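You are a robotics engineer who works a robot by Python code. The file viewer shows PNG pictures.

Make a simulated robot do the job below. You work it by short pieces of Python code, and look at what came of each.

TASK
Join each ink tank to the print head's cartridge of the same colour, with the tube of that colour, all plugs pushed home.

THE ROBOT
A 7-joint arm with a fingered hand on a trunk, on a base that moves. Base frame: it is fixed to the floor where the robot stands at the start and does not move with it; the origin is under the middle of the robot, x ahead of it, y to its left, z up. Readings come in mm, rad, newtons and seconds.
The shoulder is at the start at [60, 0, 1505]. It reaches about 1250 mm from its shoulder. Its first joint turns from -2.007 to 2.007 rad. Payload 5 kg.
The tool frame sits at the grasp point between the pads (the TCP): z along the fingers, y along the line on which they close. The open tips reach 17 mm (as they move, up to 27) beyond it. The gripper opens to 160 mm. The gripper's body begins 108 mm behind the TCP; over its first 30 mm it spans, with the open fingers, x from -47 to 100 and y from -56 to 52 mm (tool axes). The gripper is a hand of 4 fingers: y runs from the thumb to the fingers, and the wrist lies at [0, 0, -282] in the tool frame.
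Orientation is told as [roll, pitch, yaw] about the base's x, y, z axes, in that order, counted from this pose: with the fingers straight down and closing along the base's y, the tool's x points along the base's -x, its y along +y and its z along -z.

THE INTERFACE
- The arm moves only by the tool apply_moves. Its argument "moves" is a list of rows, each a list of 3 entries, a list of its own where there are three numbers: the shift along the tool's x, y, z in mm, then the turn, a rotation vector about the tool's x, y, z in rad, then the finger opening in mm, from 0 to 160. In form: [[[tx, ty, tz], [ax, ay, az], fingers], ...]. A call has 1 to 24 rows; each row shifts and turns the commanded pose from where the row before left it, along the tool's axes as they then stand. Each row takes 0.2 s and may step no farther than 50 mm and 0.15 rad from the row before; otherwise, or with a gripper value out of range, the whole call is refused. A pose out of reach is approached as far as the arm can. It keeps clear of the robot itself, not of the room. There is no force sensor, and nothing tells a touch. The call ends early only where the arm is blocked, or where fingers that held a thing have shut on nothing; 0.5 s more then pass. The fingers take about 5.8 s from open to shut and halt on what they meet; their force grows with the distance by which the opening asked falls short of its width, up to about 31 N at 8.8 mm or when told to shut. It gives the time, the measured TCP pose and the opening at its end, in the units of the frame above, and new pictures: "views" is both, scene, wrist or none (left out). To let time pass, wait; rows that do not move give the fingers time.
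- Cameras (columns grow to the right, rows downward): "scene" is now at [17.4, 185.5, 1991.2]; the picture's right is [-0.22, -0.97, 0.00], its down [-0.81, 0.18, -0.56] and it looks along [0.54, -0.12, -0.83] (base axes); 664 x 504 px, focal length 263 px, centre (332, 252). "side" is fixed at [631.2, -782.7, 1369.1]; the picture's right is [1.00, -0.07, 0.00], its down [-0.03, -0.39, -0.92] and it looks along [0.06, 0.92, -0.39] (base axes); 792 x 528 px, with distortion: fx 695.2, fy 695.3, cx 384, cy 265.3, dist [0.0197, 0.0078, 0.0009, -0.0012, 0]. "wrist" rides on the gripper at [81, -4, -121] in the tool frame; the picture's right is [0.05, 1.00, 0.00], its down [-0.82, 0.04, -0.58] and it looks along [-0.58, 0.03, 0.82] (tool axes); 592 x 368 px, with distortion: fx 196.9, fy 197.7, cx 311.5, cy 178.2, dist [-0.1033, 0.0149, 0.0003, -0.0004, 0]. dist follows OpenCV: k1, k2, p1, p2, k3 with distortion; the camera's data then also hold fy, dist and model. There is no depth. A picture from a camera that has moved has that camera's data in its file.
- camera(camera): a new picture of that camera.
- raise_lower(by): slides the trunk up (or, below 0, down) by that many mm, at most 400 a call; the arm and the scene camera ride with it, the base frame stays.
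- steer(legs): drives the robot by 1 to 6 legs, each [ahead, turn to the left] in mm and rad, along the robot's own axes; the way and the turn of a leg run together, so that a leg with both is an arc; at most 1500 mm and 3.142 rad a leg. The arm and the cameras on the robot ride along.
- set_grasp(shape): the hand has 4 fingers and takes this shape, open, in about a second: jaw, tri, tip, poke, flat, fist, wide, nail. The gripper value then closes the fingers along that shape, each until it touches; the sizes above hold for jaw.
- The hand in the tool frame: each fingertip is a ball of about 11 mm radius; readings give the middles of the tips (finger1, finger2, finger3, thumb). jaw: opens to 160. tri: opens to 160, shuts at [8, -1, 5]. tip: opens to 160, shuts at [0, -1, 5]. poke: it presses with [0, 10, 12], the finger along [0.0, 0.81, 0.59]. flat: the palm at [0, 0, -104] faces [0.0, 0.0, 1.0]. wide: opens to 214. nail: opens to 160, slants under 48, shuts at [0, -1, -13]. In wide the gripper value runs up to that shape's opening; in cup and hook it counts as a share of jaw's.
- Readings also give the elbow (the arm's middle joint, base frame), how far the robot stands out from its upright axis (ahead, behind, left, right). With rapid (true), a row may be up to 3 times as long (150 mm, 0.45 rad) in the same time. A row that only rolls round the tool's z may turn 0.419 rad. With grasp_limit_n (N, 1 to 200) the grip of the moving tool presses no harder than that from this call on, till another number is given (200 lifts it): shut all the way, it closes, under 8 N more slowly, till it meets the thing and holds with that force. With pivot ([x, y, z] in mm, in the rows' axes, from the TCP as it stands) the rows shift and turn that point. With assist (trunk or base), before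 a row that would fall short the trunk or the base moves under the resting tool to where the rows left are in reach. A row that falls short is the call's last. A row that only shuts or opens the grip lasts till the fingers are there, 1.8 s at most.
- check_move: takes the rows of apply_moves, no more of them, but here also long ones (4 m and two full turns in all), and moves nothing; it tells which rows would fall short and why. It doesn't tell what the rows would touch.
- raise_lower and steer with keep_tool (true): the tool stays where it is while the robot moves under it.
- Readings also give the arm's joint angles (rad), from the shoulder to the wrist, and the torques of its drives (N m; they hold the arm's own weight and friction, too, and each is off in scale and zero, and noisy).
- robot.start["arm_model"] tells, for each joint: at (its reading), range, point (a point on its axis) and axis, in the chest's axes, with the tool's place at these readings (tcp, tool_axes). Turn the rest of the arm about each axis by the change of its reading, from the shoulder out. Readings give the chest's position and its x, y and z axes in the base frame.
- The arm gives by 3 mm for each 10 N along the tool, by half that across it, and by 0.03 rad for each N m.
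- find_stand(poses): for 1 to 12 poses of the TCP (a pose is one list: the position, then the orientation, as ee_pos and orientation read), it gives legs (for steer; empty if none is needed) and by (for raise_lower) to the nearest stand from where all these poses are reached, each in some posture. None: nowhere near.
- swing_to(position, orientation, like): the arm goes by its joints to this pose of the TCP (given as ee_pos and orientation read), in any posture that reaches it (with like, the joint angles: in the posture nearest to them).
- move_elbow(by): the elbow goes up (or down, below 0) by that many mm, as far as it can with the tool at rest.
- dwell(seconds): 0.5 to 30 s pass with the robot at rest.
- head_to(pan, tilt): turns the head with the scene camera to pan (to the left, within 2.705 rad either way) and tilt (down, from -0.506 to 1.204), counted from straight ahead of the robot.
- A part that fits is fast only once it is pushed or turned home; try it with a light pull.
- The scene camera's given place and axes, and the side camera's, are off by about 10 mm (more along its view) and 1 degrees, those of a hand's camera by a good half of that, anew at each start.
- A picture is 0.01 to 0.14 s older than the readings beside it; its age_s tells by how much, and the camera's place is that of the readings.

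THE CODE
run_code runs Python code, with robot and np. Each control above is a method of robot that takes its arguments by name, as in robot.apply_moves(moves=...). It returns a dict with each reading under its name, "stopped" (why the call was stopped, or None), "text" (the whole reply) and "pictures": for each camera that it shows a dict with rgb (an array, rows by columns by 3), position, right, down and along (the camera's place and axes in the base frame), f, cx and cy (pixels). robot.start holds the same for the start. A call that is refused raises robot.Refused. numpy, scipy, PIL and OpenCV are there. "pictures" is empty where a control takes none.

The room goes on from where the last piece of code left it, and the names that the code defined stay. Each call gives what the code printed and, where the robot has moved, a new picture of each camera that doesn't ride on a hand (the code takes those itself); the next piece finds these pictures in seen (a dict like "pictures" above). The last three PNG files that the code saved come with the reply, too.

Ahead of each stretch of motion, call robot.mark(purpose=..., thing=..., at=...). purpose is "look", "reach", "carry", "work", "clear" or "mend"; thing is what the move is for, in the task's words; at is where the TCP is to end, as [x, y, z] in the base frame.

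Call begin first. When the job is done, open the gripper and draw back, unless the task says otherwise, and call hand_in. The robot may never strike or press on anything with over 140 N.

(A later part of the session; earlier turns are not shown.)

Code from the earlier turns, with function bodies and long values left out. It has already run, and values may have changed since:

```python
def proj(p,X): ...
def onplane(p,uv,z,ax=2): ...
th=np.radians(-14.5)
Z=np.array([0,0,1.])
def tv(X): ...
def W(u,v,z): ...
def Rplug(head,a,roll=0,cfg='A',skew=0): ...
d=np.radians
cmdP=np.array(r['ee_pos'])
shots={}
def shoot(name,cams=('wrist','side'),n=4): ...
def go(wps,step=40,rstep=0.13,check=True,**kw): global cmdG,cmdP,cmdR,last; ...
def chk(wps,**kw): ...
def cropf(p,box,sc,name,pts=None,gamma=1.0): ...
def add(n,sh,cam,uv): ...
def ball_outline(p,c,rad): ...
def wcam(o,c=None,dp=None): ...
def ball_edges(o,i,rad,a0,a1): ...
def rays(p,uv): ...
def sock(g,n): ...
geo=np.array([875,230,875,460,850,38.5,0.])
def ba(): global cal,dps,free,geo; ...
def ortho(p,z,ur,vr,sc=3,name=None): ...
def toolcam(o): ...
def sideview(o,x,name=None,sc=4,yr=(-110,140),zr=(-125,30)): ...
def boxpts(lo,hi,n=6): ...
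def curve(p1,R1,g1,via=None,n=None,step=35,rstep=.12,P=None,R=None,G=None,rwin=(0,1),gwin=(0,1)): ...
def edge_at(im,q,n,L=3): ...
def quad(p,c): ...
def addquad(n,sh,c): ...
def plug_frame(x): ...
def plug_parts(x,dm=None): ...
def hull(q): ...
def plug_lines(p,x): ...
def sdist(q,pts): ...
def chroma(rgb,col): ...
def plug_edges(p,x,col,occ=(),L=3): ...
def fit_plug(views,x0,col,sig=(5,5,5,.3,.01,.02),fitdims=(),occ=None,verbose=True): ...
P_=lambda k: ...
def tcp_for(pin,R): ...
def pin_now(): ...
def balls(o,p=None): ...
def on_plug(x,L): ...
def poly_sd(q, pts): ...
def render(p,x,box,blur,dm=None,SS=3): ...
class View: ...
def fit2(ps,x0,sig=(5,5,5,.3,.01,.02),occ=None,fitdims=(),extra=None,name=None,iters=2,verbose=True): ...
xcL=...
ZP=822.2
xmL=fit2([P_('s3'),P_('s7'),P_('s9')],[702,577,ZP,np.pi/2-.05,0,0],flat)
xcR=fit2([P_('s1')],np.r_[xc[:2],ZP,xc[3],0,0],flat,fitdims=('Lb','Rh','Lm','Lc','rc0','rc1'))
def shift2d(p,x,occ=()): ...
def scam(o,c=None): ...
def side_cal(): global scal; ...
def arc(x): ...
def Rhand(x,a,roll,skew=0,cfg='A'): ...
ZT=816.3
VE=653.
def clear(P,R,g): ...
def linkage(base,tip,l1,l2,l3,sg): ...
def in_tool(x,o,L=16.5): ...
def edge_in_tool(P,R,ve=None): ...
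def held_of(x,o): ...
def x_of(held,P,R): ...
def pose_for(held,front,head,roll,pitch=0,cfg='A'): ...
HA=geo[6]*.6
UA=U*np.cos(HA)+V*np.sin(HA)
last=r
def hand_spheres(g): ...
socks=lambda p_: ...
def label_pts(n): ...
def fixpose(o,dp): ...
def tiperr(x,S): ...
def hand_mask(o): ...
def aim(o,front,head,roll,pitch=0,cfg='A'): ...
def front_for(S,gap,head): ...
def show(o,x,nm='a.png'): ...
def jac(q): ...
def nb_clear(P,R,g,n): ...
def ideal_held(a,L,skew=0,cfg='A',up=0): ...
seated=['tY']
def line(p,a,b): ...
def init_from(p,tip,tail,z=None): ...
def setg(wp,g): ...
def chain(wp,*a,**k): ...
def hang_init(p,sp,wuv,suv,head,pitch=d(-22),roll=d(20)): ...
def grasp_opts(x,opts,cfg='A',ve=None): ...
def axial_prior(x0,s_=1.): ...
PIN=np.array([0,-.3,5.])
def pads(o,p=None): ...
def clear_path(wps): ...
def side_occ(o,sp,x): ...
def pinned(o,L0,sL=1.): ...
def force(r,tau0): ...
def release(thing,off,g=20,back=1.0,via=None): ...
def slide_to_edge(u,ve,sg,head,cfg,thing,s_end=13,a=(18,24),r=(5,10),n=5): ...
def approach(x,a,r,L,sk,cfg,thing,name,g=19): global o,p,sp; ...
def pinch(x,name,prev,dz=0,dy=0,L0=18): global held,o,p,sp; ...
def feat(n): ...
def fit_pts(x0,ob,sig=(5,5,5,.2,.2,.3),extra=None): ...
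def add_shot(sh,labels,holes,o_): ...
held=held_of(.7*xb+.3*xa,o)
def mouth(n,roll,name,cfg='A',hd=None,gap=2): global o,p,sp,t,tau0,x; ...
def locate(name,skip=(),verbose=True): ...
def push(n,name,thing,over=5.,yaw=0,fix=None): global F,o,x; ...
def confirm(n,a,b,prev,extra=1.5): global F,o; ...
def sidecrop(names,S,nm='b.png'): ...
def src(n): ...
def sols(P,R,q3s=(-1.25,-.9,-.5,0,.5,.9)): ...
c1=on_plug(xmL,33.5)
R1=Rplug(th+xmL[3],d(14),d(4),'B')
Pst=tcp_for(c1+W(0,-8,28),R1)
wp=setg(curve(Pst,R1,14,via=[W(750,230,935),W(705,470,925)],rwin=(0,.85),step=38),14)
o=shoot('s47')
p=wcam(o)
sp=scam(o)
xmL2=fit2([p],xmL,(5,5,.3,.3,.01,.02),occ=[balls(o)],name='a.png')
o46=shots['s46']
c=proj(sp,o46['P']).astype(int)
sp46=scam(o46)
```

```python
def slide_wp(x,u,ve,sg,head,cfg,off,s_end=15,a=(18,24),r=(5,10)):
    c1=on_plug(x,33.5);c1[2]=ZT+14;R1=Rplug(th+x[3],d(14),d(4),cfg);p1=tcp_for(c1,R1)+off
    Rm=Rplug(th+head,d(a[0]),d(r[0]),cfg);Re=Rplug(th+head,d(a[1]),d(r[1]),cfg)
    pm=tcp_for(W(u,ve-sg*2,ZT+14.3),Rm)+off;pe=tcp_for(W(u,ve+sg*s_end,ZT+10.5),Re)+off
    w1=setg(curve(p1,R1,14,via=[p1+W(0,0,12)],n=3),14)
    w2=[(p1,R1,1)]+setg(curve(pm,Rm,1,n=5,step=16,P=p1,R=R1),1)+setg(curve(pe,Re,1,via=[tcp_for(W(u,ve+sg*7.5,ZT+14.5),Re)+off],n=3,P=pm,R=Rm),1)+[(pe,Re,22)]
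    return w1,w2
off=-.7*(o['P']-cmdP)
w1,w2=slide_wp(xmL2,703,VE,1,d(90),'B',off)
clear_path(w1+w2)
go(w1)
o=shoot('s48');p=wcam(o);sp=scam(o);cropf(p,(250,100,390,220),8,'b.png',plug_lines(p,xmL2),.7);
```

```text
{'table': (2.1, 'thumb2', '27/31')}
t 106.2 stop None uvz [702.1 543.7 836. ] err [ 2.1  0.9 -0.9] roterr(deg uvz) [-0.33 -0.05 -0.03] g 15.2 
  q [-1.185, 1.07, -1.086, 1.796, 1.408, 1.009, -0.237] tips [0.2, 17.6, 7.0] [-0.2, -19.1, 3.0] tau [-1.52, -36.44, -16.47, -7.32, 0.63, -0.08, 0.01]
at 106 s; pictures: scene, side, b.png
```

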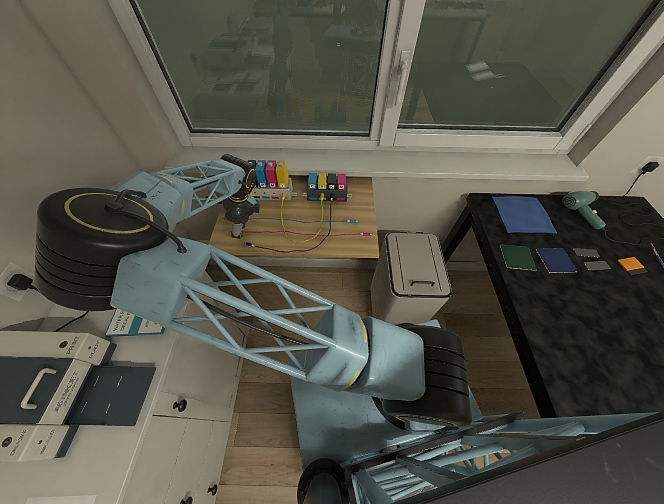

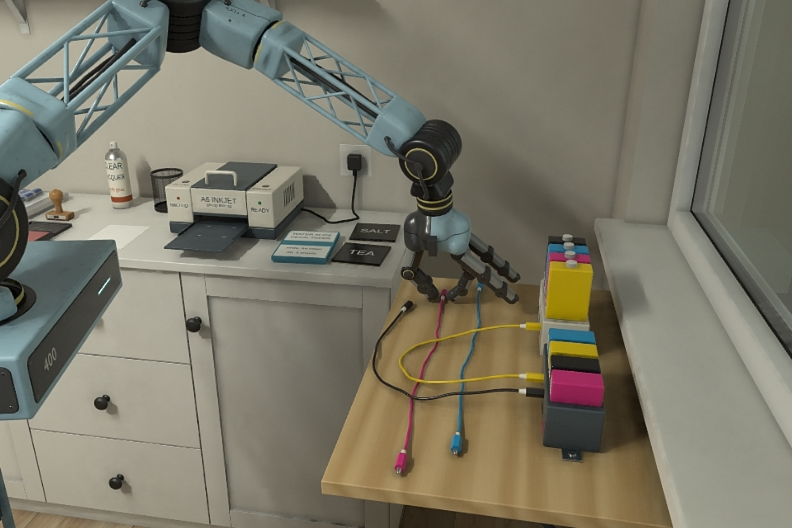

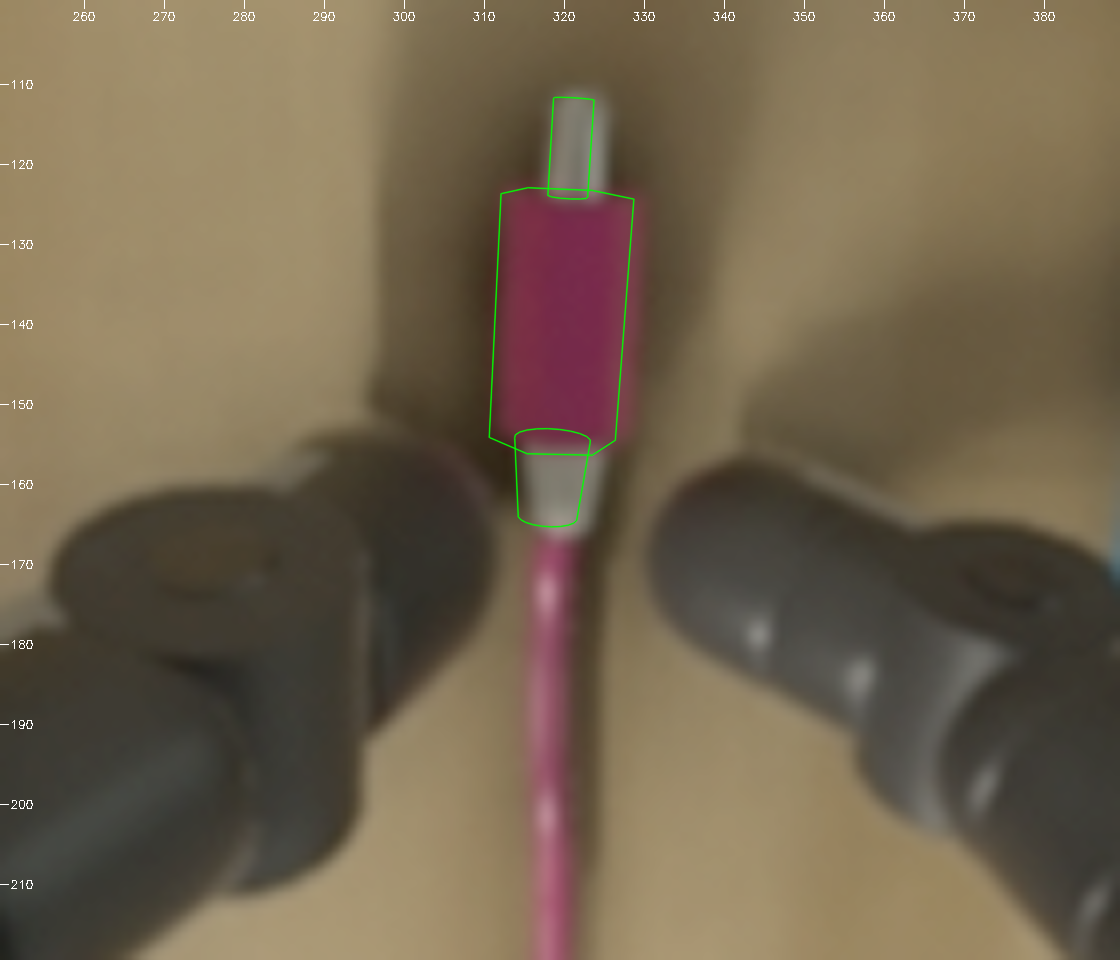

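```python
w2=[(a-Z*.4*(i>0),b,c) for i,(a,b,c) in enumerate(w2)]
robot.mark(purpose='work',thing='magenta tube, left plug',at=[float(v) for v in w2[-1][0]])
go(w2)
o=shoot('s49');p=wcam(o);sp=scam(o);cropf(p,(250,100,390,220),8,'b.png',None,.7)
c=proj(sp,o['P']).astype(int);cropf(sp,(c[0]-50,c[1]-40,c[0]+50,c[1]+40),10,'c.png',balls(o,sp),.7);
```

```text
t 110.3 stop None uvz [703.3 665.6 830.9] err [ 1.3  0.4 -1.8] roterr(deg uvz) [ 0.   -0.12  0.04] g 21.5 
  q [-1.21, 1.094, -1.0, 1.693, 1.62, 0.885, -0.305] tips [-0.8, 21.2, 6.4] [-0.2, -23.0, 4.3] tau [-1.29, -41.27, -17.0, -8.41, 0.77, 0.01, 0.02]
at 110 s; pictures: scene, side, b.png, c.png
```

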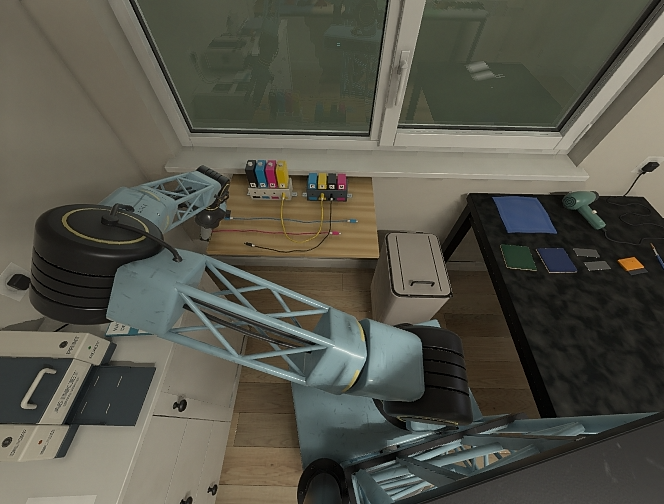

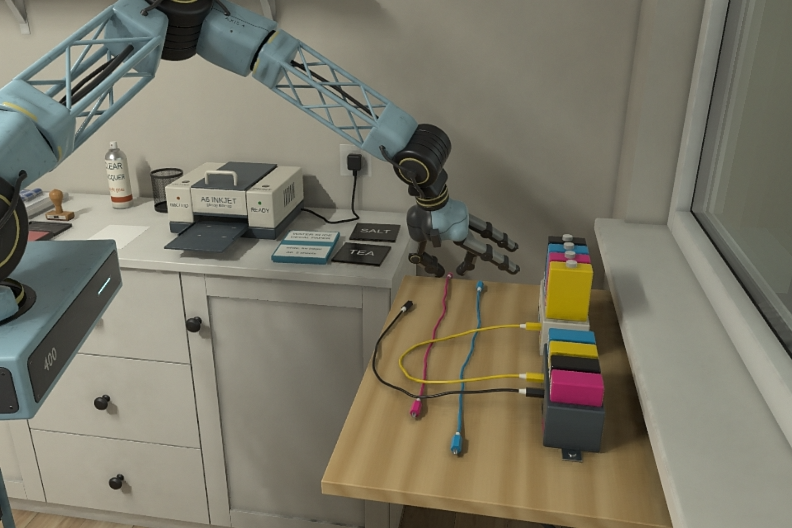

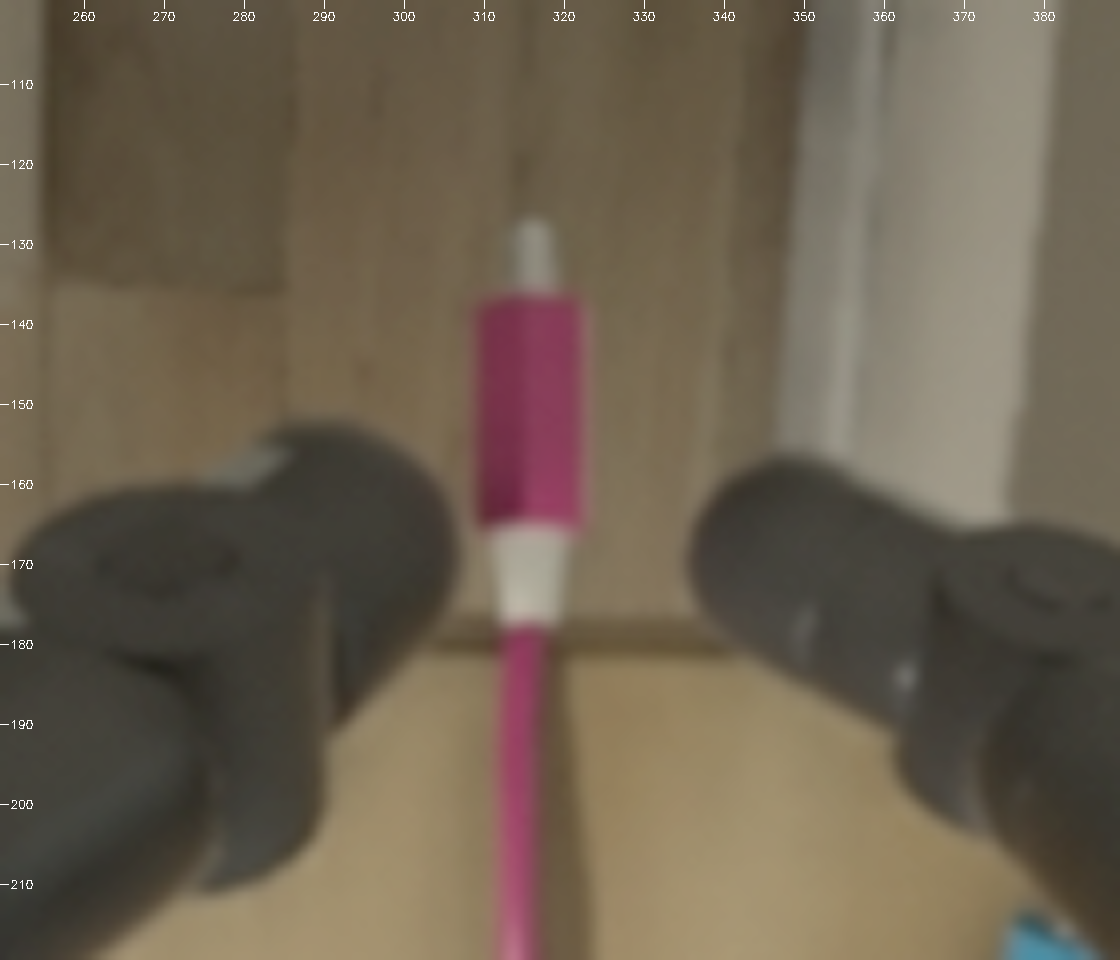

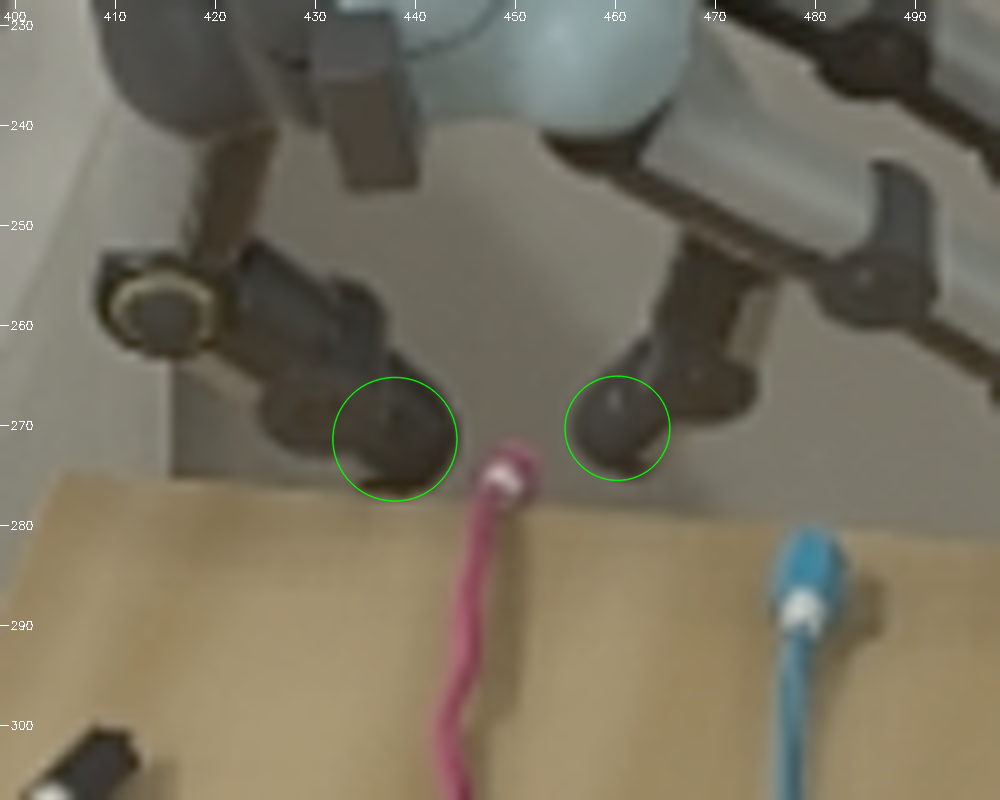

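```python
x=fit2([p,sp],hang_init(p,sp,(315,177),(448,275),d(90),d(-20),d(25)),(5,5,5,.3,.3,.6),occ=[balls(o),()],iters=3,name='a.png')
print('rear',tv(on_plug(x,23.7)),'tail',tv(on_plug(x,31.9)),'edge',[tv(onplane(p,uv,ZT)) for uv in [(305,181.2),(335,181.2)]])
grasp_opts(x,[(43,8,18,0),(43,8,18,4),(43,10,18,4),(46,8,18,2),(46,8,18,4),(48,8,18,0),(43,8,17,4),(46,10,17,4)],'B',VE)
S=sock(geo,'tM')
for a_,L_,sk_ in [(43,17,0),(43,17,4),(46,17,2),(46,17,4),(48,17,0),(46,16,4)]:
    h_=ideal_held(d(a_),L_,d(sk_),'B')
    for ro in (15,20,25):
        P_1,R_1=pose_for(h_,S,HA,d(ro),0,'B');print(a_,L_,sk_,ro,{k:v for k,v in clear(P_1,R_1,0).items() if v[0]<10},nb_clear(P_1,R_1,0,'tY'),nb_clear(P_1,R_1,19,'tY'))
```

```text
collar end [701.418 660.481 819.517] [0.578080198489434, 0.578080198489644]
uvz [702.94 691.02 806.94] hpr [ 87.9 -18.6   9.9] [] sd [0.12 0.15 0.33] [0.3 0.8 1.9] rms 3.79
rear [702.121 668.578 814.503] tail [701.838 660.812 817.12 ] edge [array([693.301, 656.135, 816.3  ]), array([719.103, 656.282, 816.3  ])]
43 8 18 0 edge x [14.8, 15.5, 16.1, 18.9, 19.8] idle h [16.7, 6.9, -3.2] {'table': (2.9, 'thumb2')}
43 8 18 4 edge x [17.1, 17.2, 17.3, 17.8, 18.0] idle h [19.1, 9.0, -1.4] {'table': (4.4, 'thumb2')}
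43 10 18 4 edge x [16.0, 16.3, 16.7, 18.3, 18.8] idle h [23.1, 12.6, 1.8] {'table': (3.6, 'thumb2')}
46 8 18 2 edge x [15.0, 15.4, 15.8, 17.8, 18.5] idle h [16.1, 6.4, -3.7] {'table': (2.7, 'thumb2')}
46 8 18 4 edge x [16.0, 16.2, 16.4, 17.3, 17.6] idle h [17.3, 7.4, -2.8] {'table': (3.5, 'thumb2')}
48 8 18 0 edge x [13.3, 14.0, 14.7, 18.0, 19.1] idle h [13.7, 4.2, -5.6] {'table': (1.3, 'thumb2')}
43 8 17 4 edge x [17.8, 17.9, 18.0, 18.5, 18.7] idle h [18.8, 8.7, -1.7] {'table': (5.2, 'thumb2')}
46 10 17 4 edge x [15.5, 16.0, 16.4, 18.5, 19.2] idle h [21.0, 10.7, 0.1] {'table': (3.2, 'thumb1')}
43 17 0 15 {'tankholder': (4.6, 'thumb2')} (2.7, 'fing2') (-0.2, 'fing2')
43 17 0 20 {'tankholder': (4.6, 'thumb2'), 'tanks': (7.8, 'idle+')} (4.9, 'fing2') (2.0, 'fing2')
43 17 0 25 {'tankholder': (4.6, 'thumb2'), 'tanks': (4.5, 'idle+')} (6.8, 'fing2') (3.9, 'fing2')
43 17 4 15 {'tankholder': (3.4, 'thumb2')} (3.0, 'fing2') (-0.0, 'fing2')
43 17 4 20 {'tankholder': (3.4, 'thumb2')} (5.1, 'fing2') (2.1, 'fing2')
43 17 4 25 {'tankholder': (3.4, 'thumb2')} (7.0, 'fing2') (4.0, 'fing2')
46 17 2 15 {'tankholder': (4.0, 'thumb2')} (2.6, 'fing2') (-0.3, 'fing2')
46 17 2 20 {'tankholder': (4.0, 'thumb2')} (4.8, 'fing2') (1.9, 'fing2')
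46 17 2 25 {'tankholder': (4.0, 'thumb2'), 'tanks': (8.6, 'idle+')} (6.7, 'fing2') (3.9, 'fing2')
46 17 4 15 {'tankholder': (3.4, 'thumb2')} (2.8, 'fing2') (-0.2, 'fing2')
46 17 4 20 {'tankholder': (3.4, 'thumb2')} (4.9, 'fing2') (2.0, 'fing2')
46 17 4 25 {'tankholder': (3.4, 'thumb2')} (6.8, 'fing2') (3.9, 'fing2')
48 17 0 15 {'tankholder': (4.6, 'thumb2')} (2.2, 'fing2') (-0.5, 'fing2')
48 17 0 20 {'tankholder': (4.6, 'thumb2')} (4.5, 'fing2') (1.8, 'fing2')
48 17 0 25 {'tankholder': (4.6, 'thumb2'), 'tanks': (6.9, 'idle+')} (6.5, 'fing2') (3.8, 'fing2')
46 16 4 15 {'tankholder': (2.4, 'thumb2')} (2.8, 'fing2') (-0.2, 'fing2')
46 16 4 20 {'tankholder': (2.4, 'thumb2')} (4.9, 'fing2') (2.0, 'fing2')
46 16 4 25 {'tankholder': (2.4, 'thumb2')} (6.8, 'fing2') (3.9, 'fing2')
at 110 s; pictures: a.png
```

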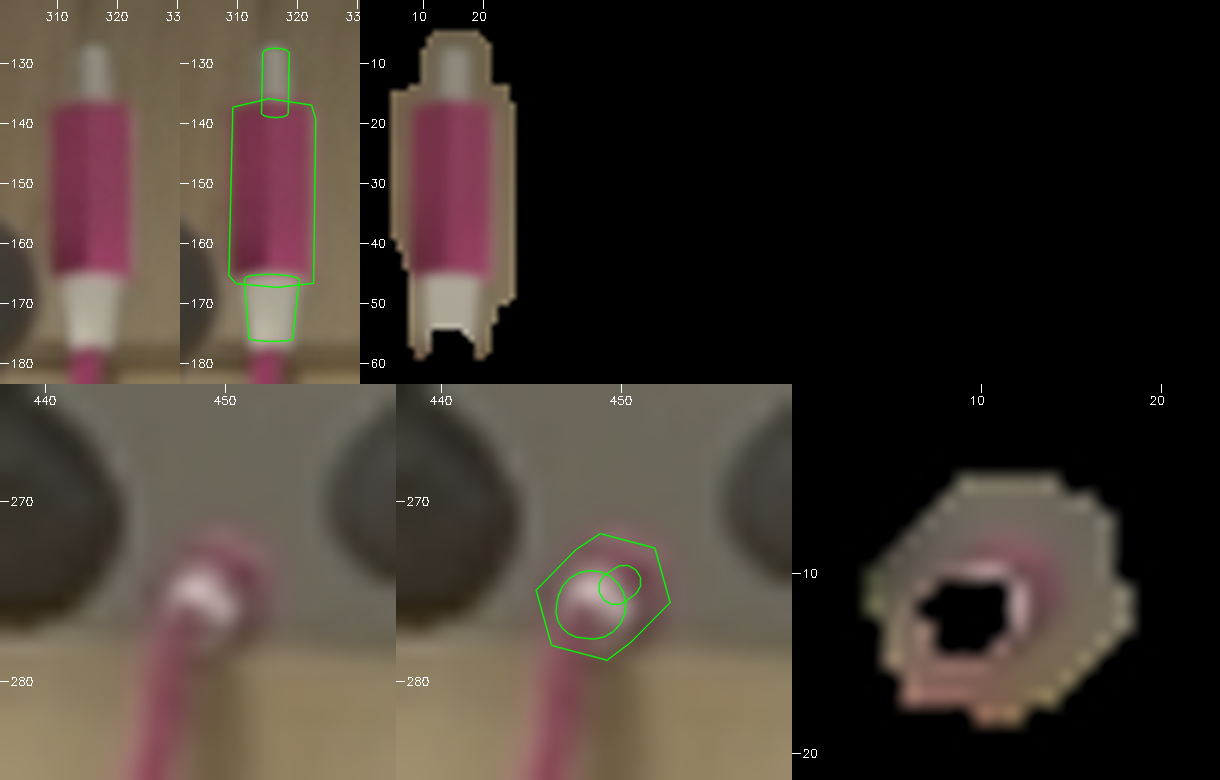

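```python
x[5]=d(20)
x49=x.copy()
xa=x.copy();xa[2]-=.3
x=approach(xa,43,9.5,17.5,4,'B','magenta tube, left plug','s50')
c=proj(sp,o['P']).astype(int);cropf(sp,(c[0]-30,c[1]-25,c[0]+30,c[1]+20),16,'c.png',balls(o,sp)+plug_lines(sp,x),.7);in_tool(x49,o)
```

```text
{'table': (4.3, 'thumb2', '4/4')}
t 111.5 stop None uvz [703.  672.2 817. ] err [ 2.2  0.1 -1. ] roterr(deg uvz) [-0.35 -0.33  0.19] g 19.0 
  q [-1.215, 1.11, -0.981, 1.695, 1.655, 0.841, -0.281] tips [0.2, 20.2, 6.9] [-0.1, -21.5, 4.4] tau [-2.11, -41.6, -16.39, -8.53, 0.71, -0.09, 0.0]
uvz [704.1  690.83 806.47] hpr [ 86.9 -17.5  13.2] [] sd [0.19 0.16 0.72] [0.3 1.  2.3] rms 3.36
L 17.6  axis offset: y -0.5 up -0.6  tilt 41.8 skew 2.7
L 17.6  axis offset: y -1.3 up 0.3  tilt 42.7 skew 3.9
at 112 s; pictures: scene, side, a.png, b.png, c.png
```

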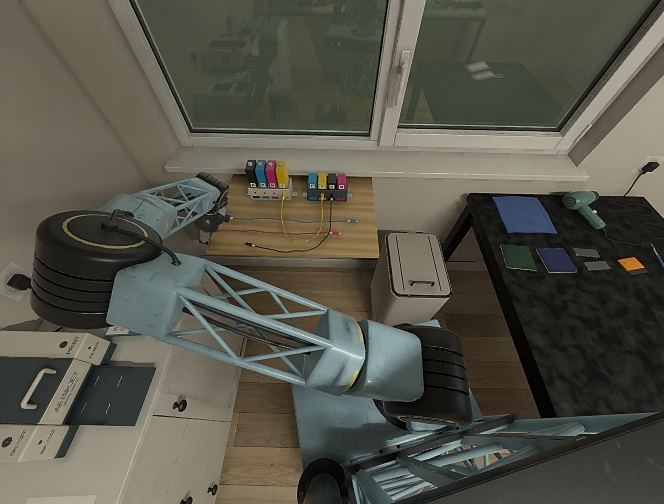

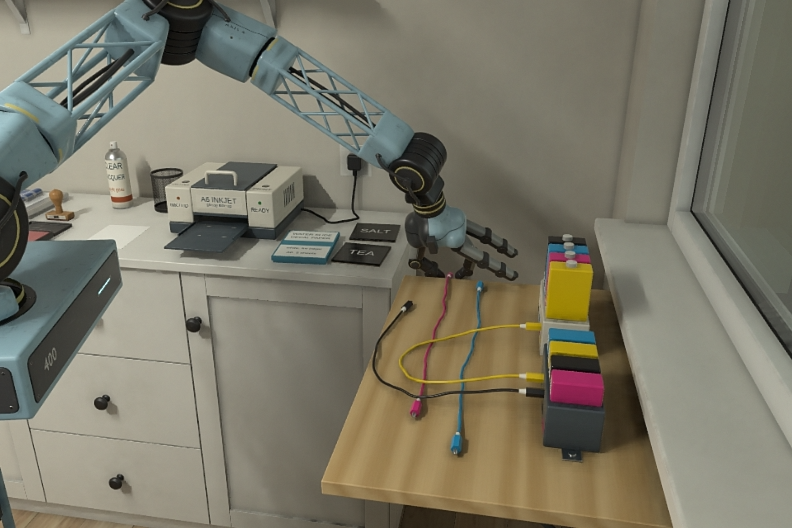

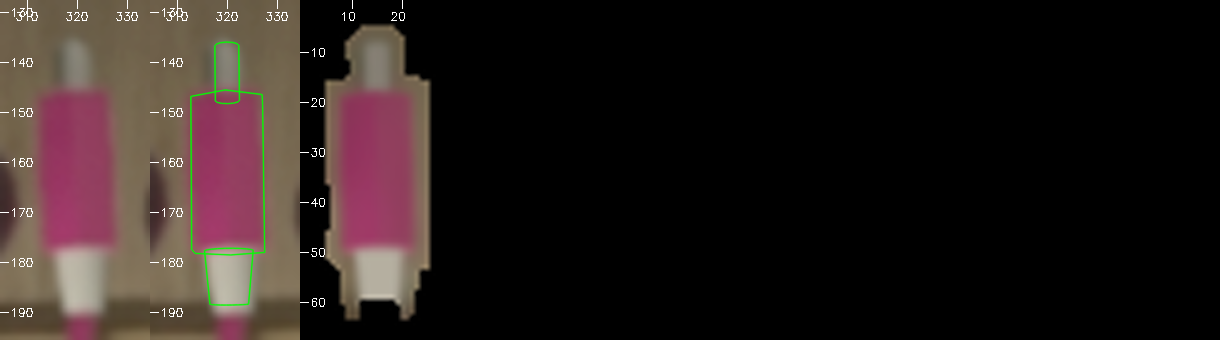

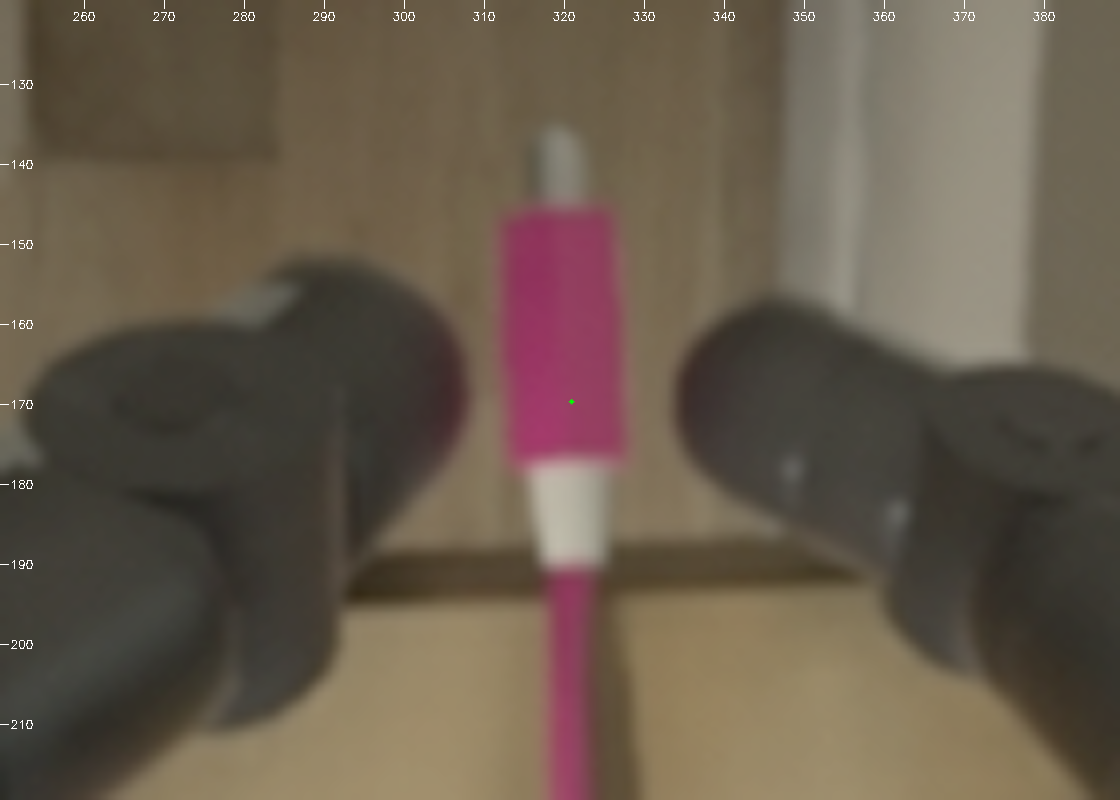

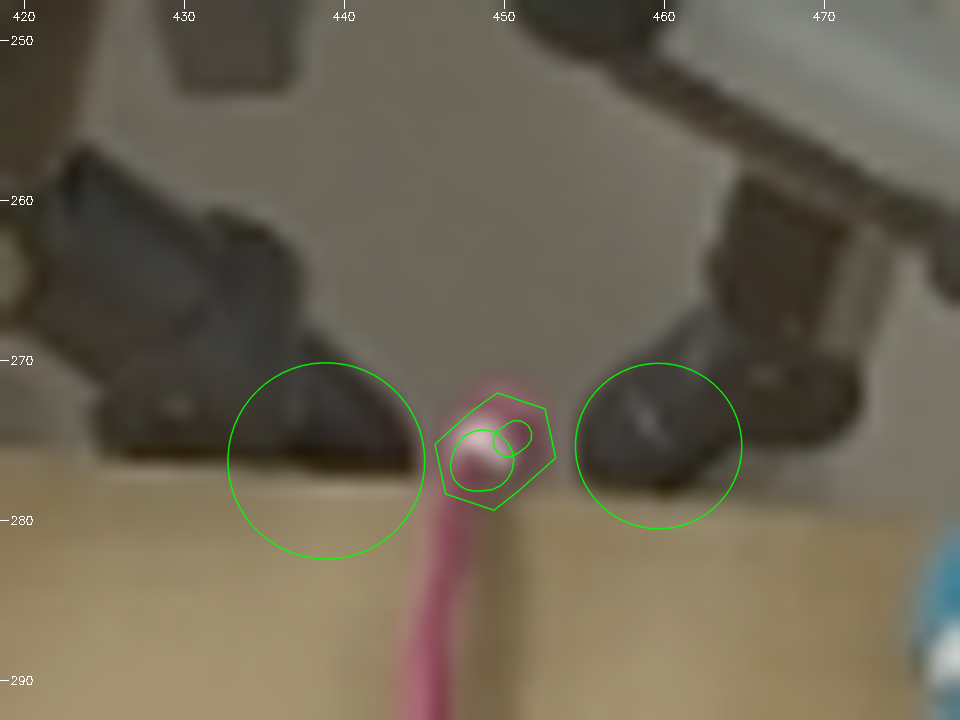

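```python
x=pinch(x,'s51','s50',dz=-.7,dy=0,L0=17)
cropf(p,(250,120,390,220),8,'b.png',[proj(p,o['P']+o['R']@PIN)],.7)
c=proj(sp,o['P']).astype(int);cropf(sp,(c[0]-30,c[1]-35,c[0]+70,c[1]+25),12,'c.png',balls(o,sp)+plug_lines(sp,x),.7);print(last['fingertips'])
```

```text
t 113.0 stop None uvz [702.2 673.6 815.8] err [ 1.4  1.5 -1.5] roterr(deg uvz) [-0.35 -0.33  0.19] g 7.5 
  q [-1.216, 1.108, -0.979, 1.695, 1.656, 0.841, -0.283] tips [0.5, 14.7, 5.9] [-0.3, -15.4, 3.6] tau [-1.5, -41.1, -16.67, -8.0, 0.81, 0.0, 0.01]
uvz [704.3  692.01 807.74] hpr [ 87.  -18.7  11.6] [] sd [0.23 0.18 0.78] [0.4 1.1 2.5] rms 4.58
L 16.7  axis offset: y 0.9 up 1.8  tilt 42.9 skew 3.0
[[29.9, 112.7, -5.4], [0.5, 14.7, 5.9], [-29.8, 112.4, -4.0], [-0.3, -15.4, 3.6]]
at 113 s; pictures: scene, side, a.png, b.png, c.png
```

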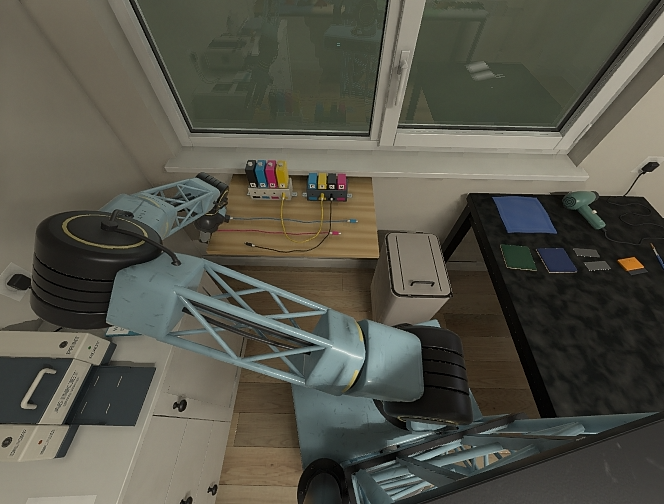

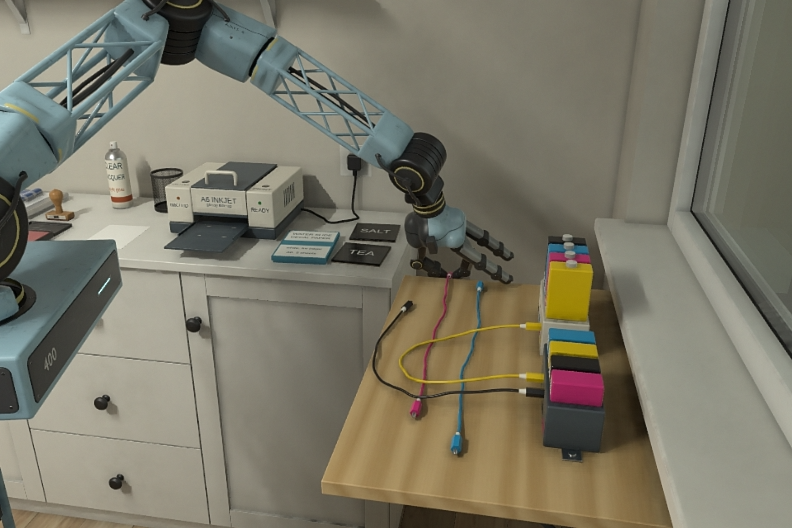

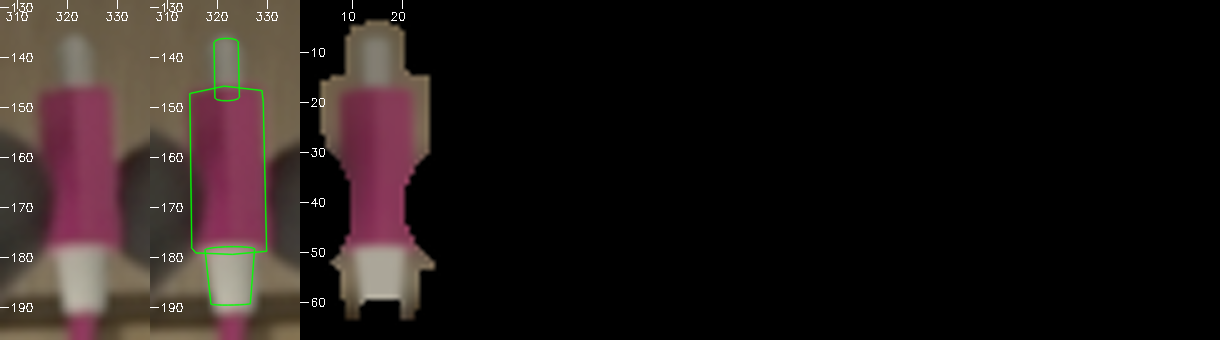

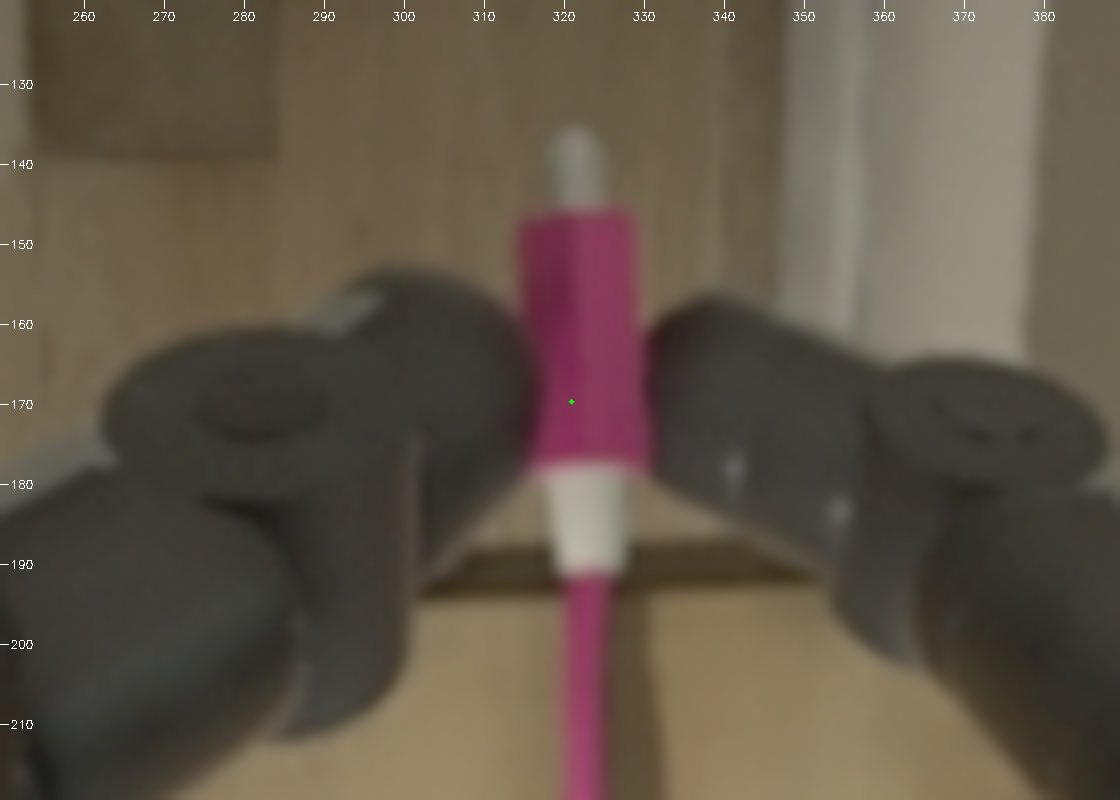

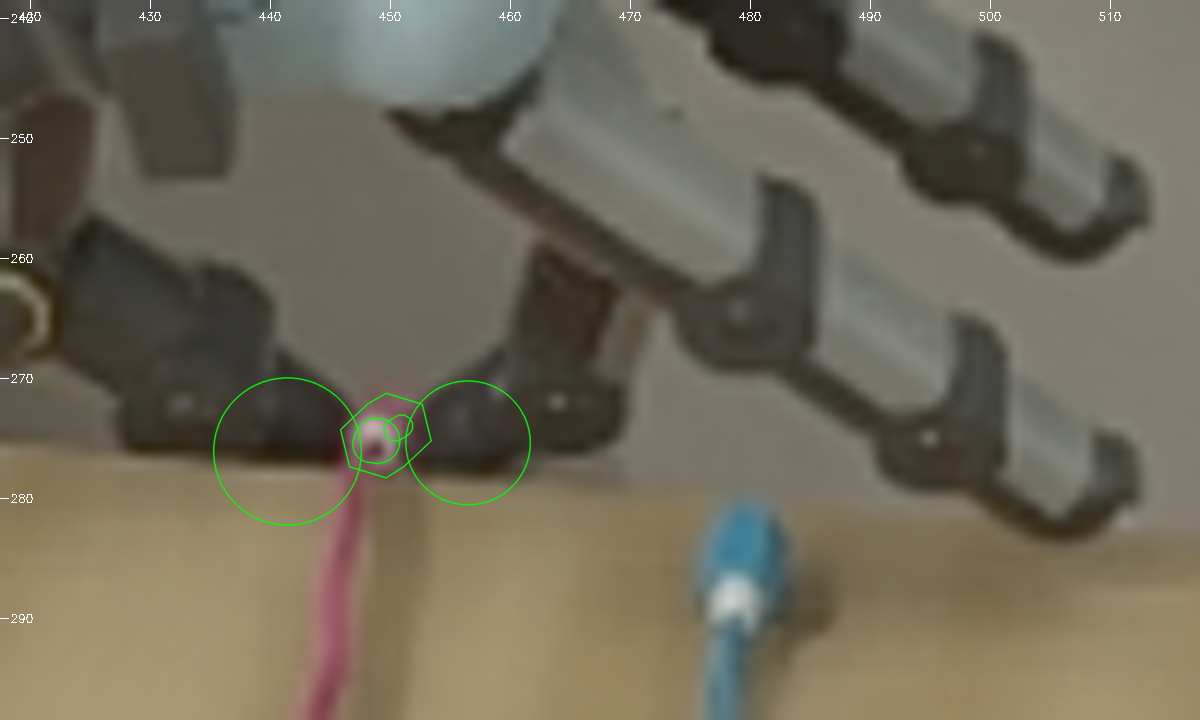

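```python
S=sock(geo,'tM')
P1,R1=pose_for(held,S-UA*21,HA,d(22),0,'B');P1=P1-.7*(o['P']-cmdP)
wp=setg(curve(P1,R1,0,via=[cmdP+W(0,4,95),W(725,560,940),W(770,455,900)],rwin=(.08,.85),step=30),0)
clear_path(wp);chk(wp)
for w_ in wp: print(tv(w_[0]).round(0),tv(w_[0]+w_[1]@np.array([-30,95,5])).round(0))
```

```text
{'tankholder': (25.4, 'thumb2', '56/56'), 'tanks': (28.1, 'idle+', '56/56'), 'table': (-4.1, 'idle-', '1/56'), 'tY': (8.4, 'fing2', '56/56')}
21 rows
every row is in reach
fingertips at the last pose, as now bent (base frame): [[904.0, 125.0, 922.0], [916.0, 206.0, 858.0], [859.0, 124.0, 882.0], [923.0, 233.0, 849.0]]
[701. 672. 828.] [796. 642. 828.]
[701. 670. 840.] [797. 640. 840.]
[702. 667. 852.] [796. 632. 854.]
[704. 660. 865.] [794. 619. 868.]
[706. 652. 876.] [792. 602. 881.]
[709. 640. 887.] [790. 582. 894.]
[713. 626. 895.] [788. 560. 905.]
[719. 609. 902.] [785. 536. 913.]
[725. 591. 907.] [782. 511. 920.]
[731. 572. 910.] [779. 486. 923.]
[739. 553. 910.] [777. 461. 925.]
[748. 533. 909.] [775. 439. 924.]
[757. 515. 905.] [773. 418. 921.]
[767. 498. 901.] [772. 400. 916.]
[777. 483. 895.] [771. 385. 909.]
[787. 471. 888.] [771. 373. 902.]
[797. 461. 882.] [773. 365. 894.]
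[806. 453. 875.] [782. 357. 888.]
[815. 448. 868.] [791. 352. 881.]
[823. 445. 863.] [799. 349. 875.]
[830. 443. 858.] [806. 347. 870.]
at 113 s; pictures: scene, side
```

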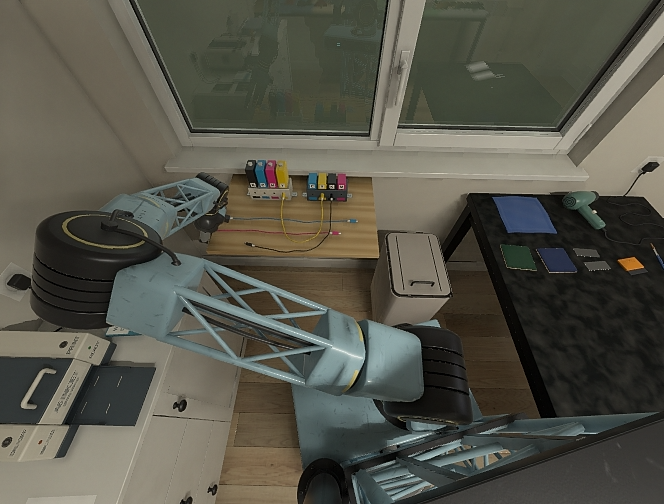

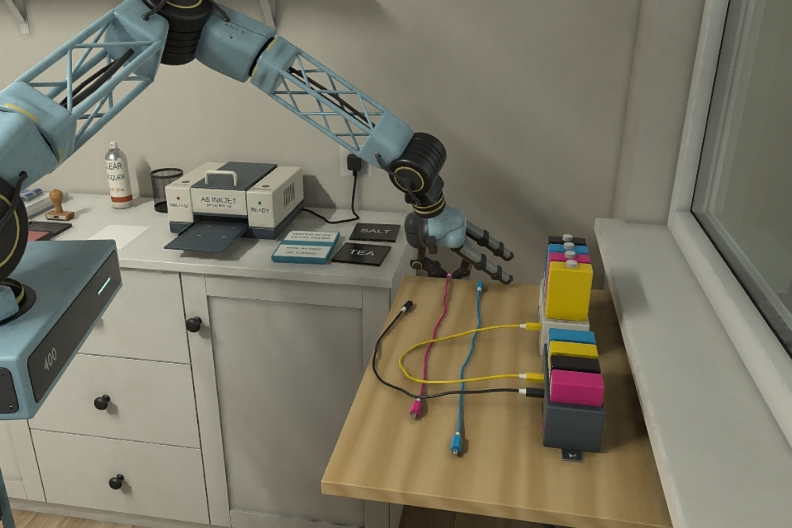

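```python
robot.mark(purpose='carry',thing='magenta tube, left plug to the magenta tank',at=[float(v) for v in P1+UA*10])
go(wp)
shoot('s52');o=locate('s52',skip=seated+['tM']);p=wcam(o);sp=scam(o)
x=x_of(held,o['P'],o['R']);tiperr(x,S)
cropf(p,(0,0,592,368),2,'b.png',plug_lines(p,x)+socks(p),.7)
c=proj(sp,on_plug(x,0)).astype(int);cropf(sp,(c[0]-50,c[1]-40,c[0]+40,c[1]+30),12,'c.png',plug_lines(sp,x)+socks(sp),.7)
cropf(p,(250,90,400,200),8,'a.png',None,.6);
```

```text
t 117.9 stop None uvz [833.3 443.7 856. ] err [ 3.1  1.  -1.6] roterr(deg uvz) [-0.26  0.07  0.38] g 7.5 
  q [-1.389, 1.56, -1.442, 1.768, 1.216, 0.656, 1.543] tips [0.5, 14.7, 5.9] [-0.3, -15.4, 3.6] tau [-1.17, -38.35, -22.34, 0.13, -0.44, -1.37, -0.04]
located ['tK', 'LtK'] dp [-1.43 -0.09  0.78] [-0.03 -0.09 -0.01] rms 0.24
tip-socket [-11.46   0.12   0.21] front-socket [-20.36   0.11   0.2 ] head,pitch [0.1 0. ]
at 118 s; pictures: scene, side, b.png, c.png, a.png
```

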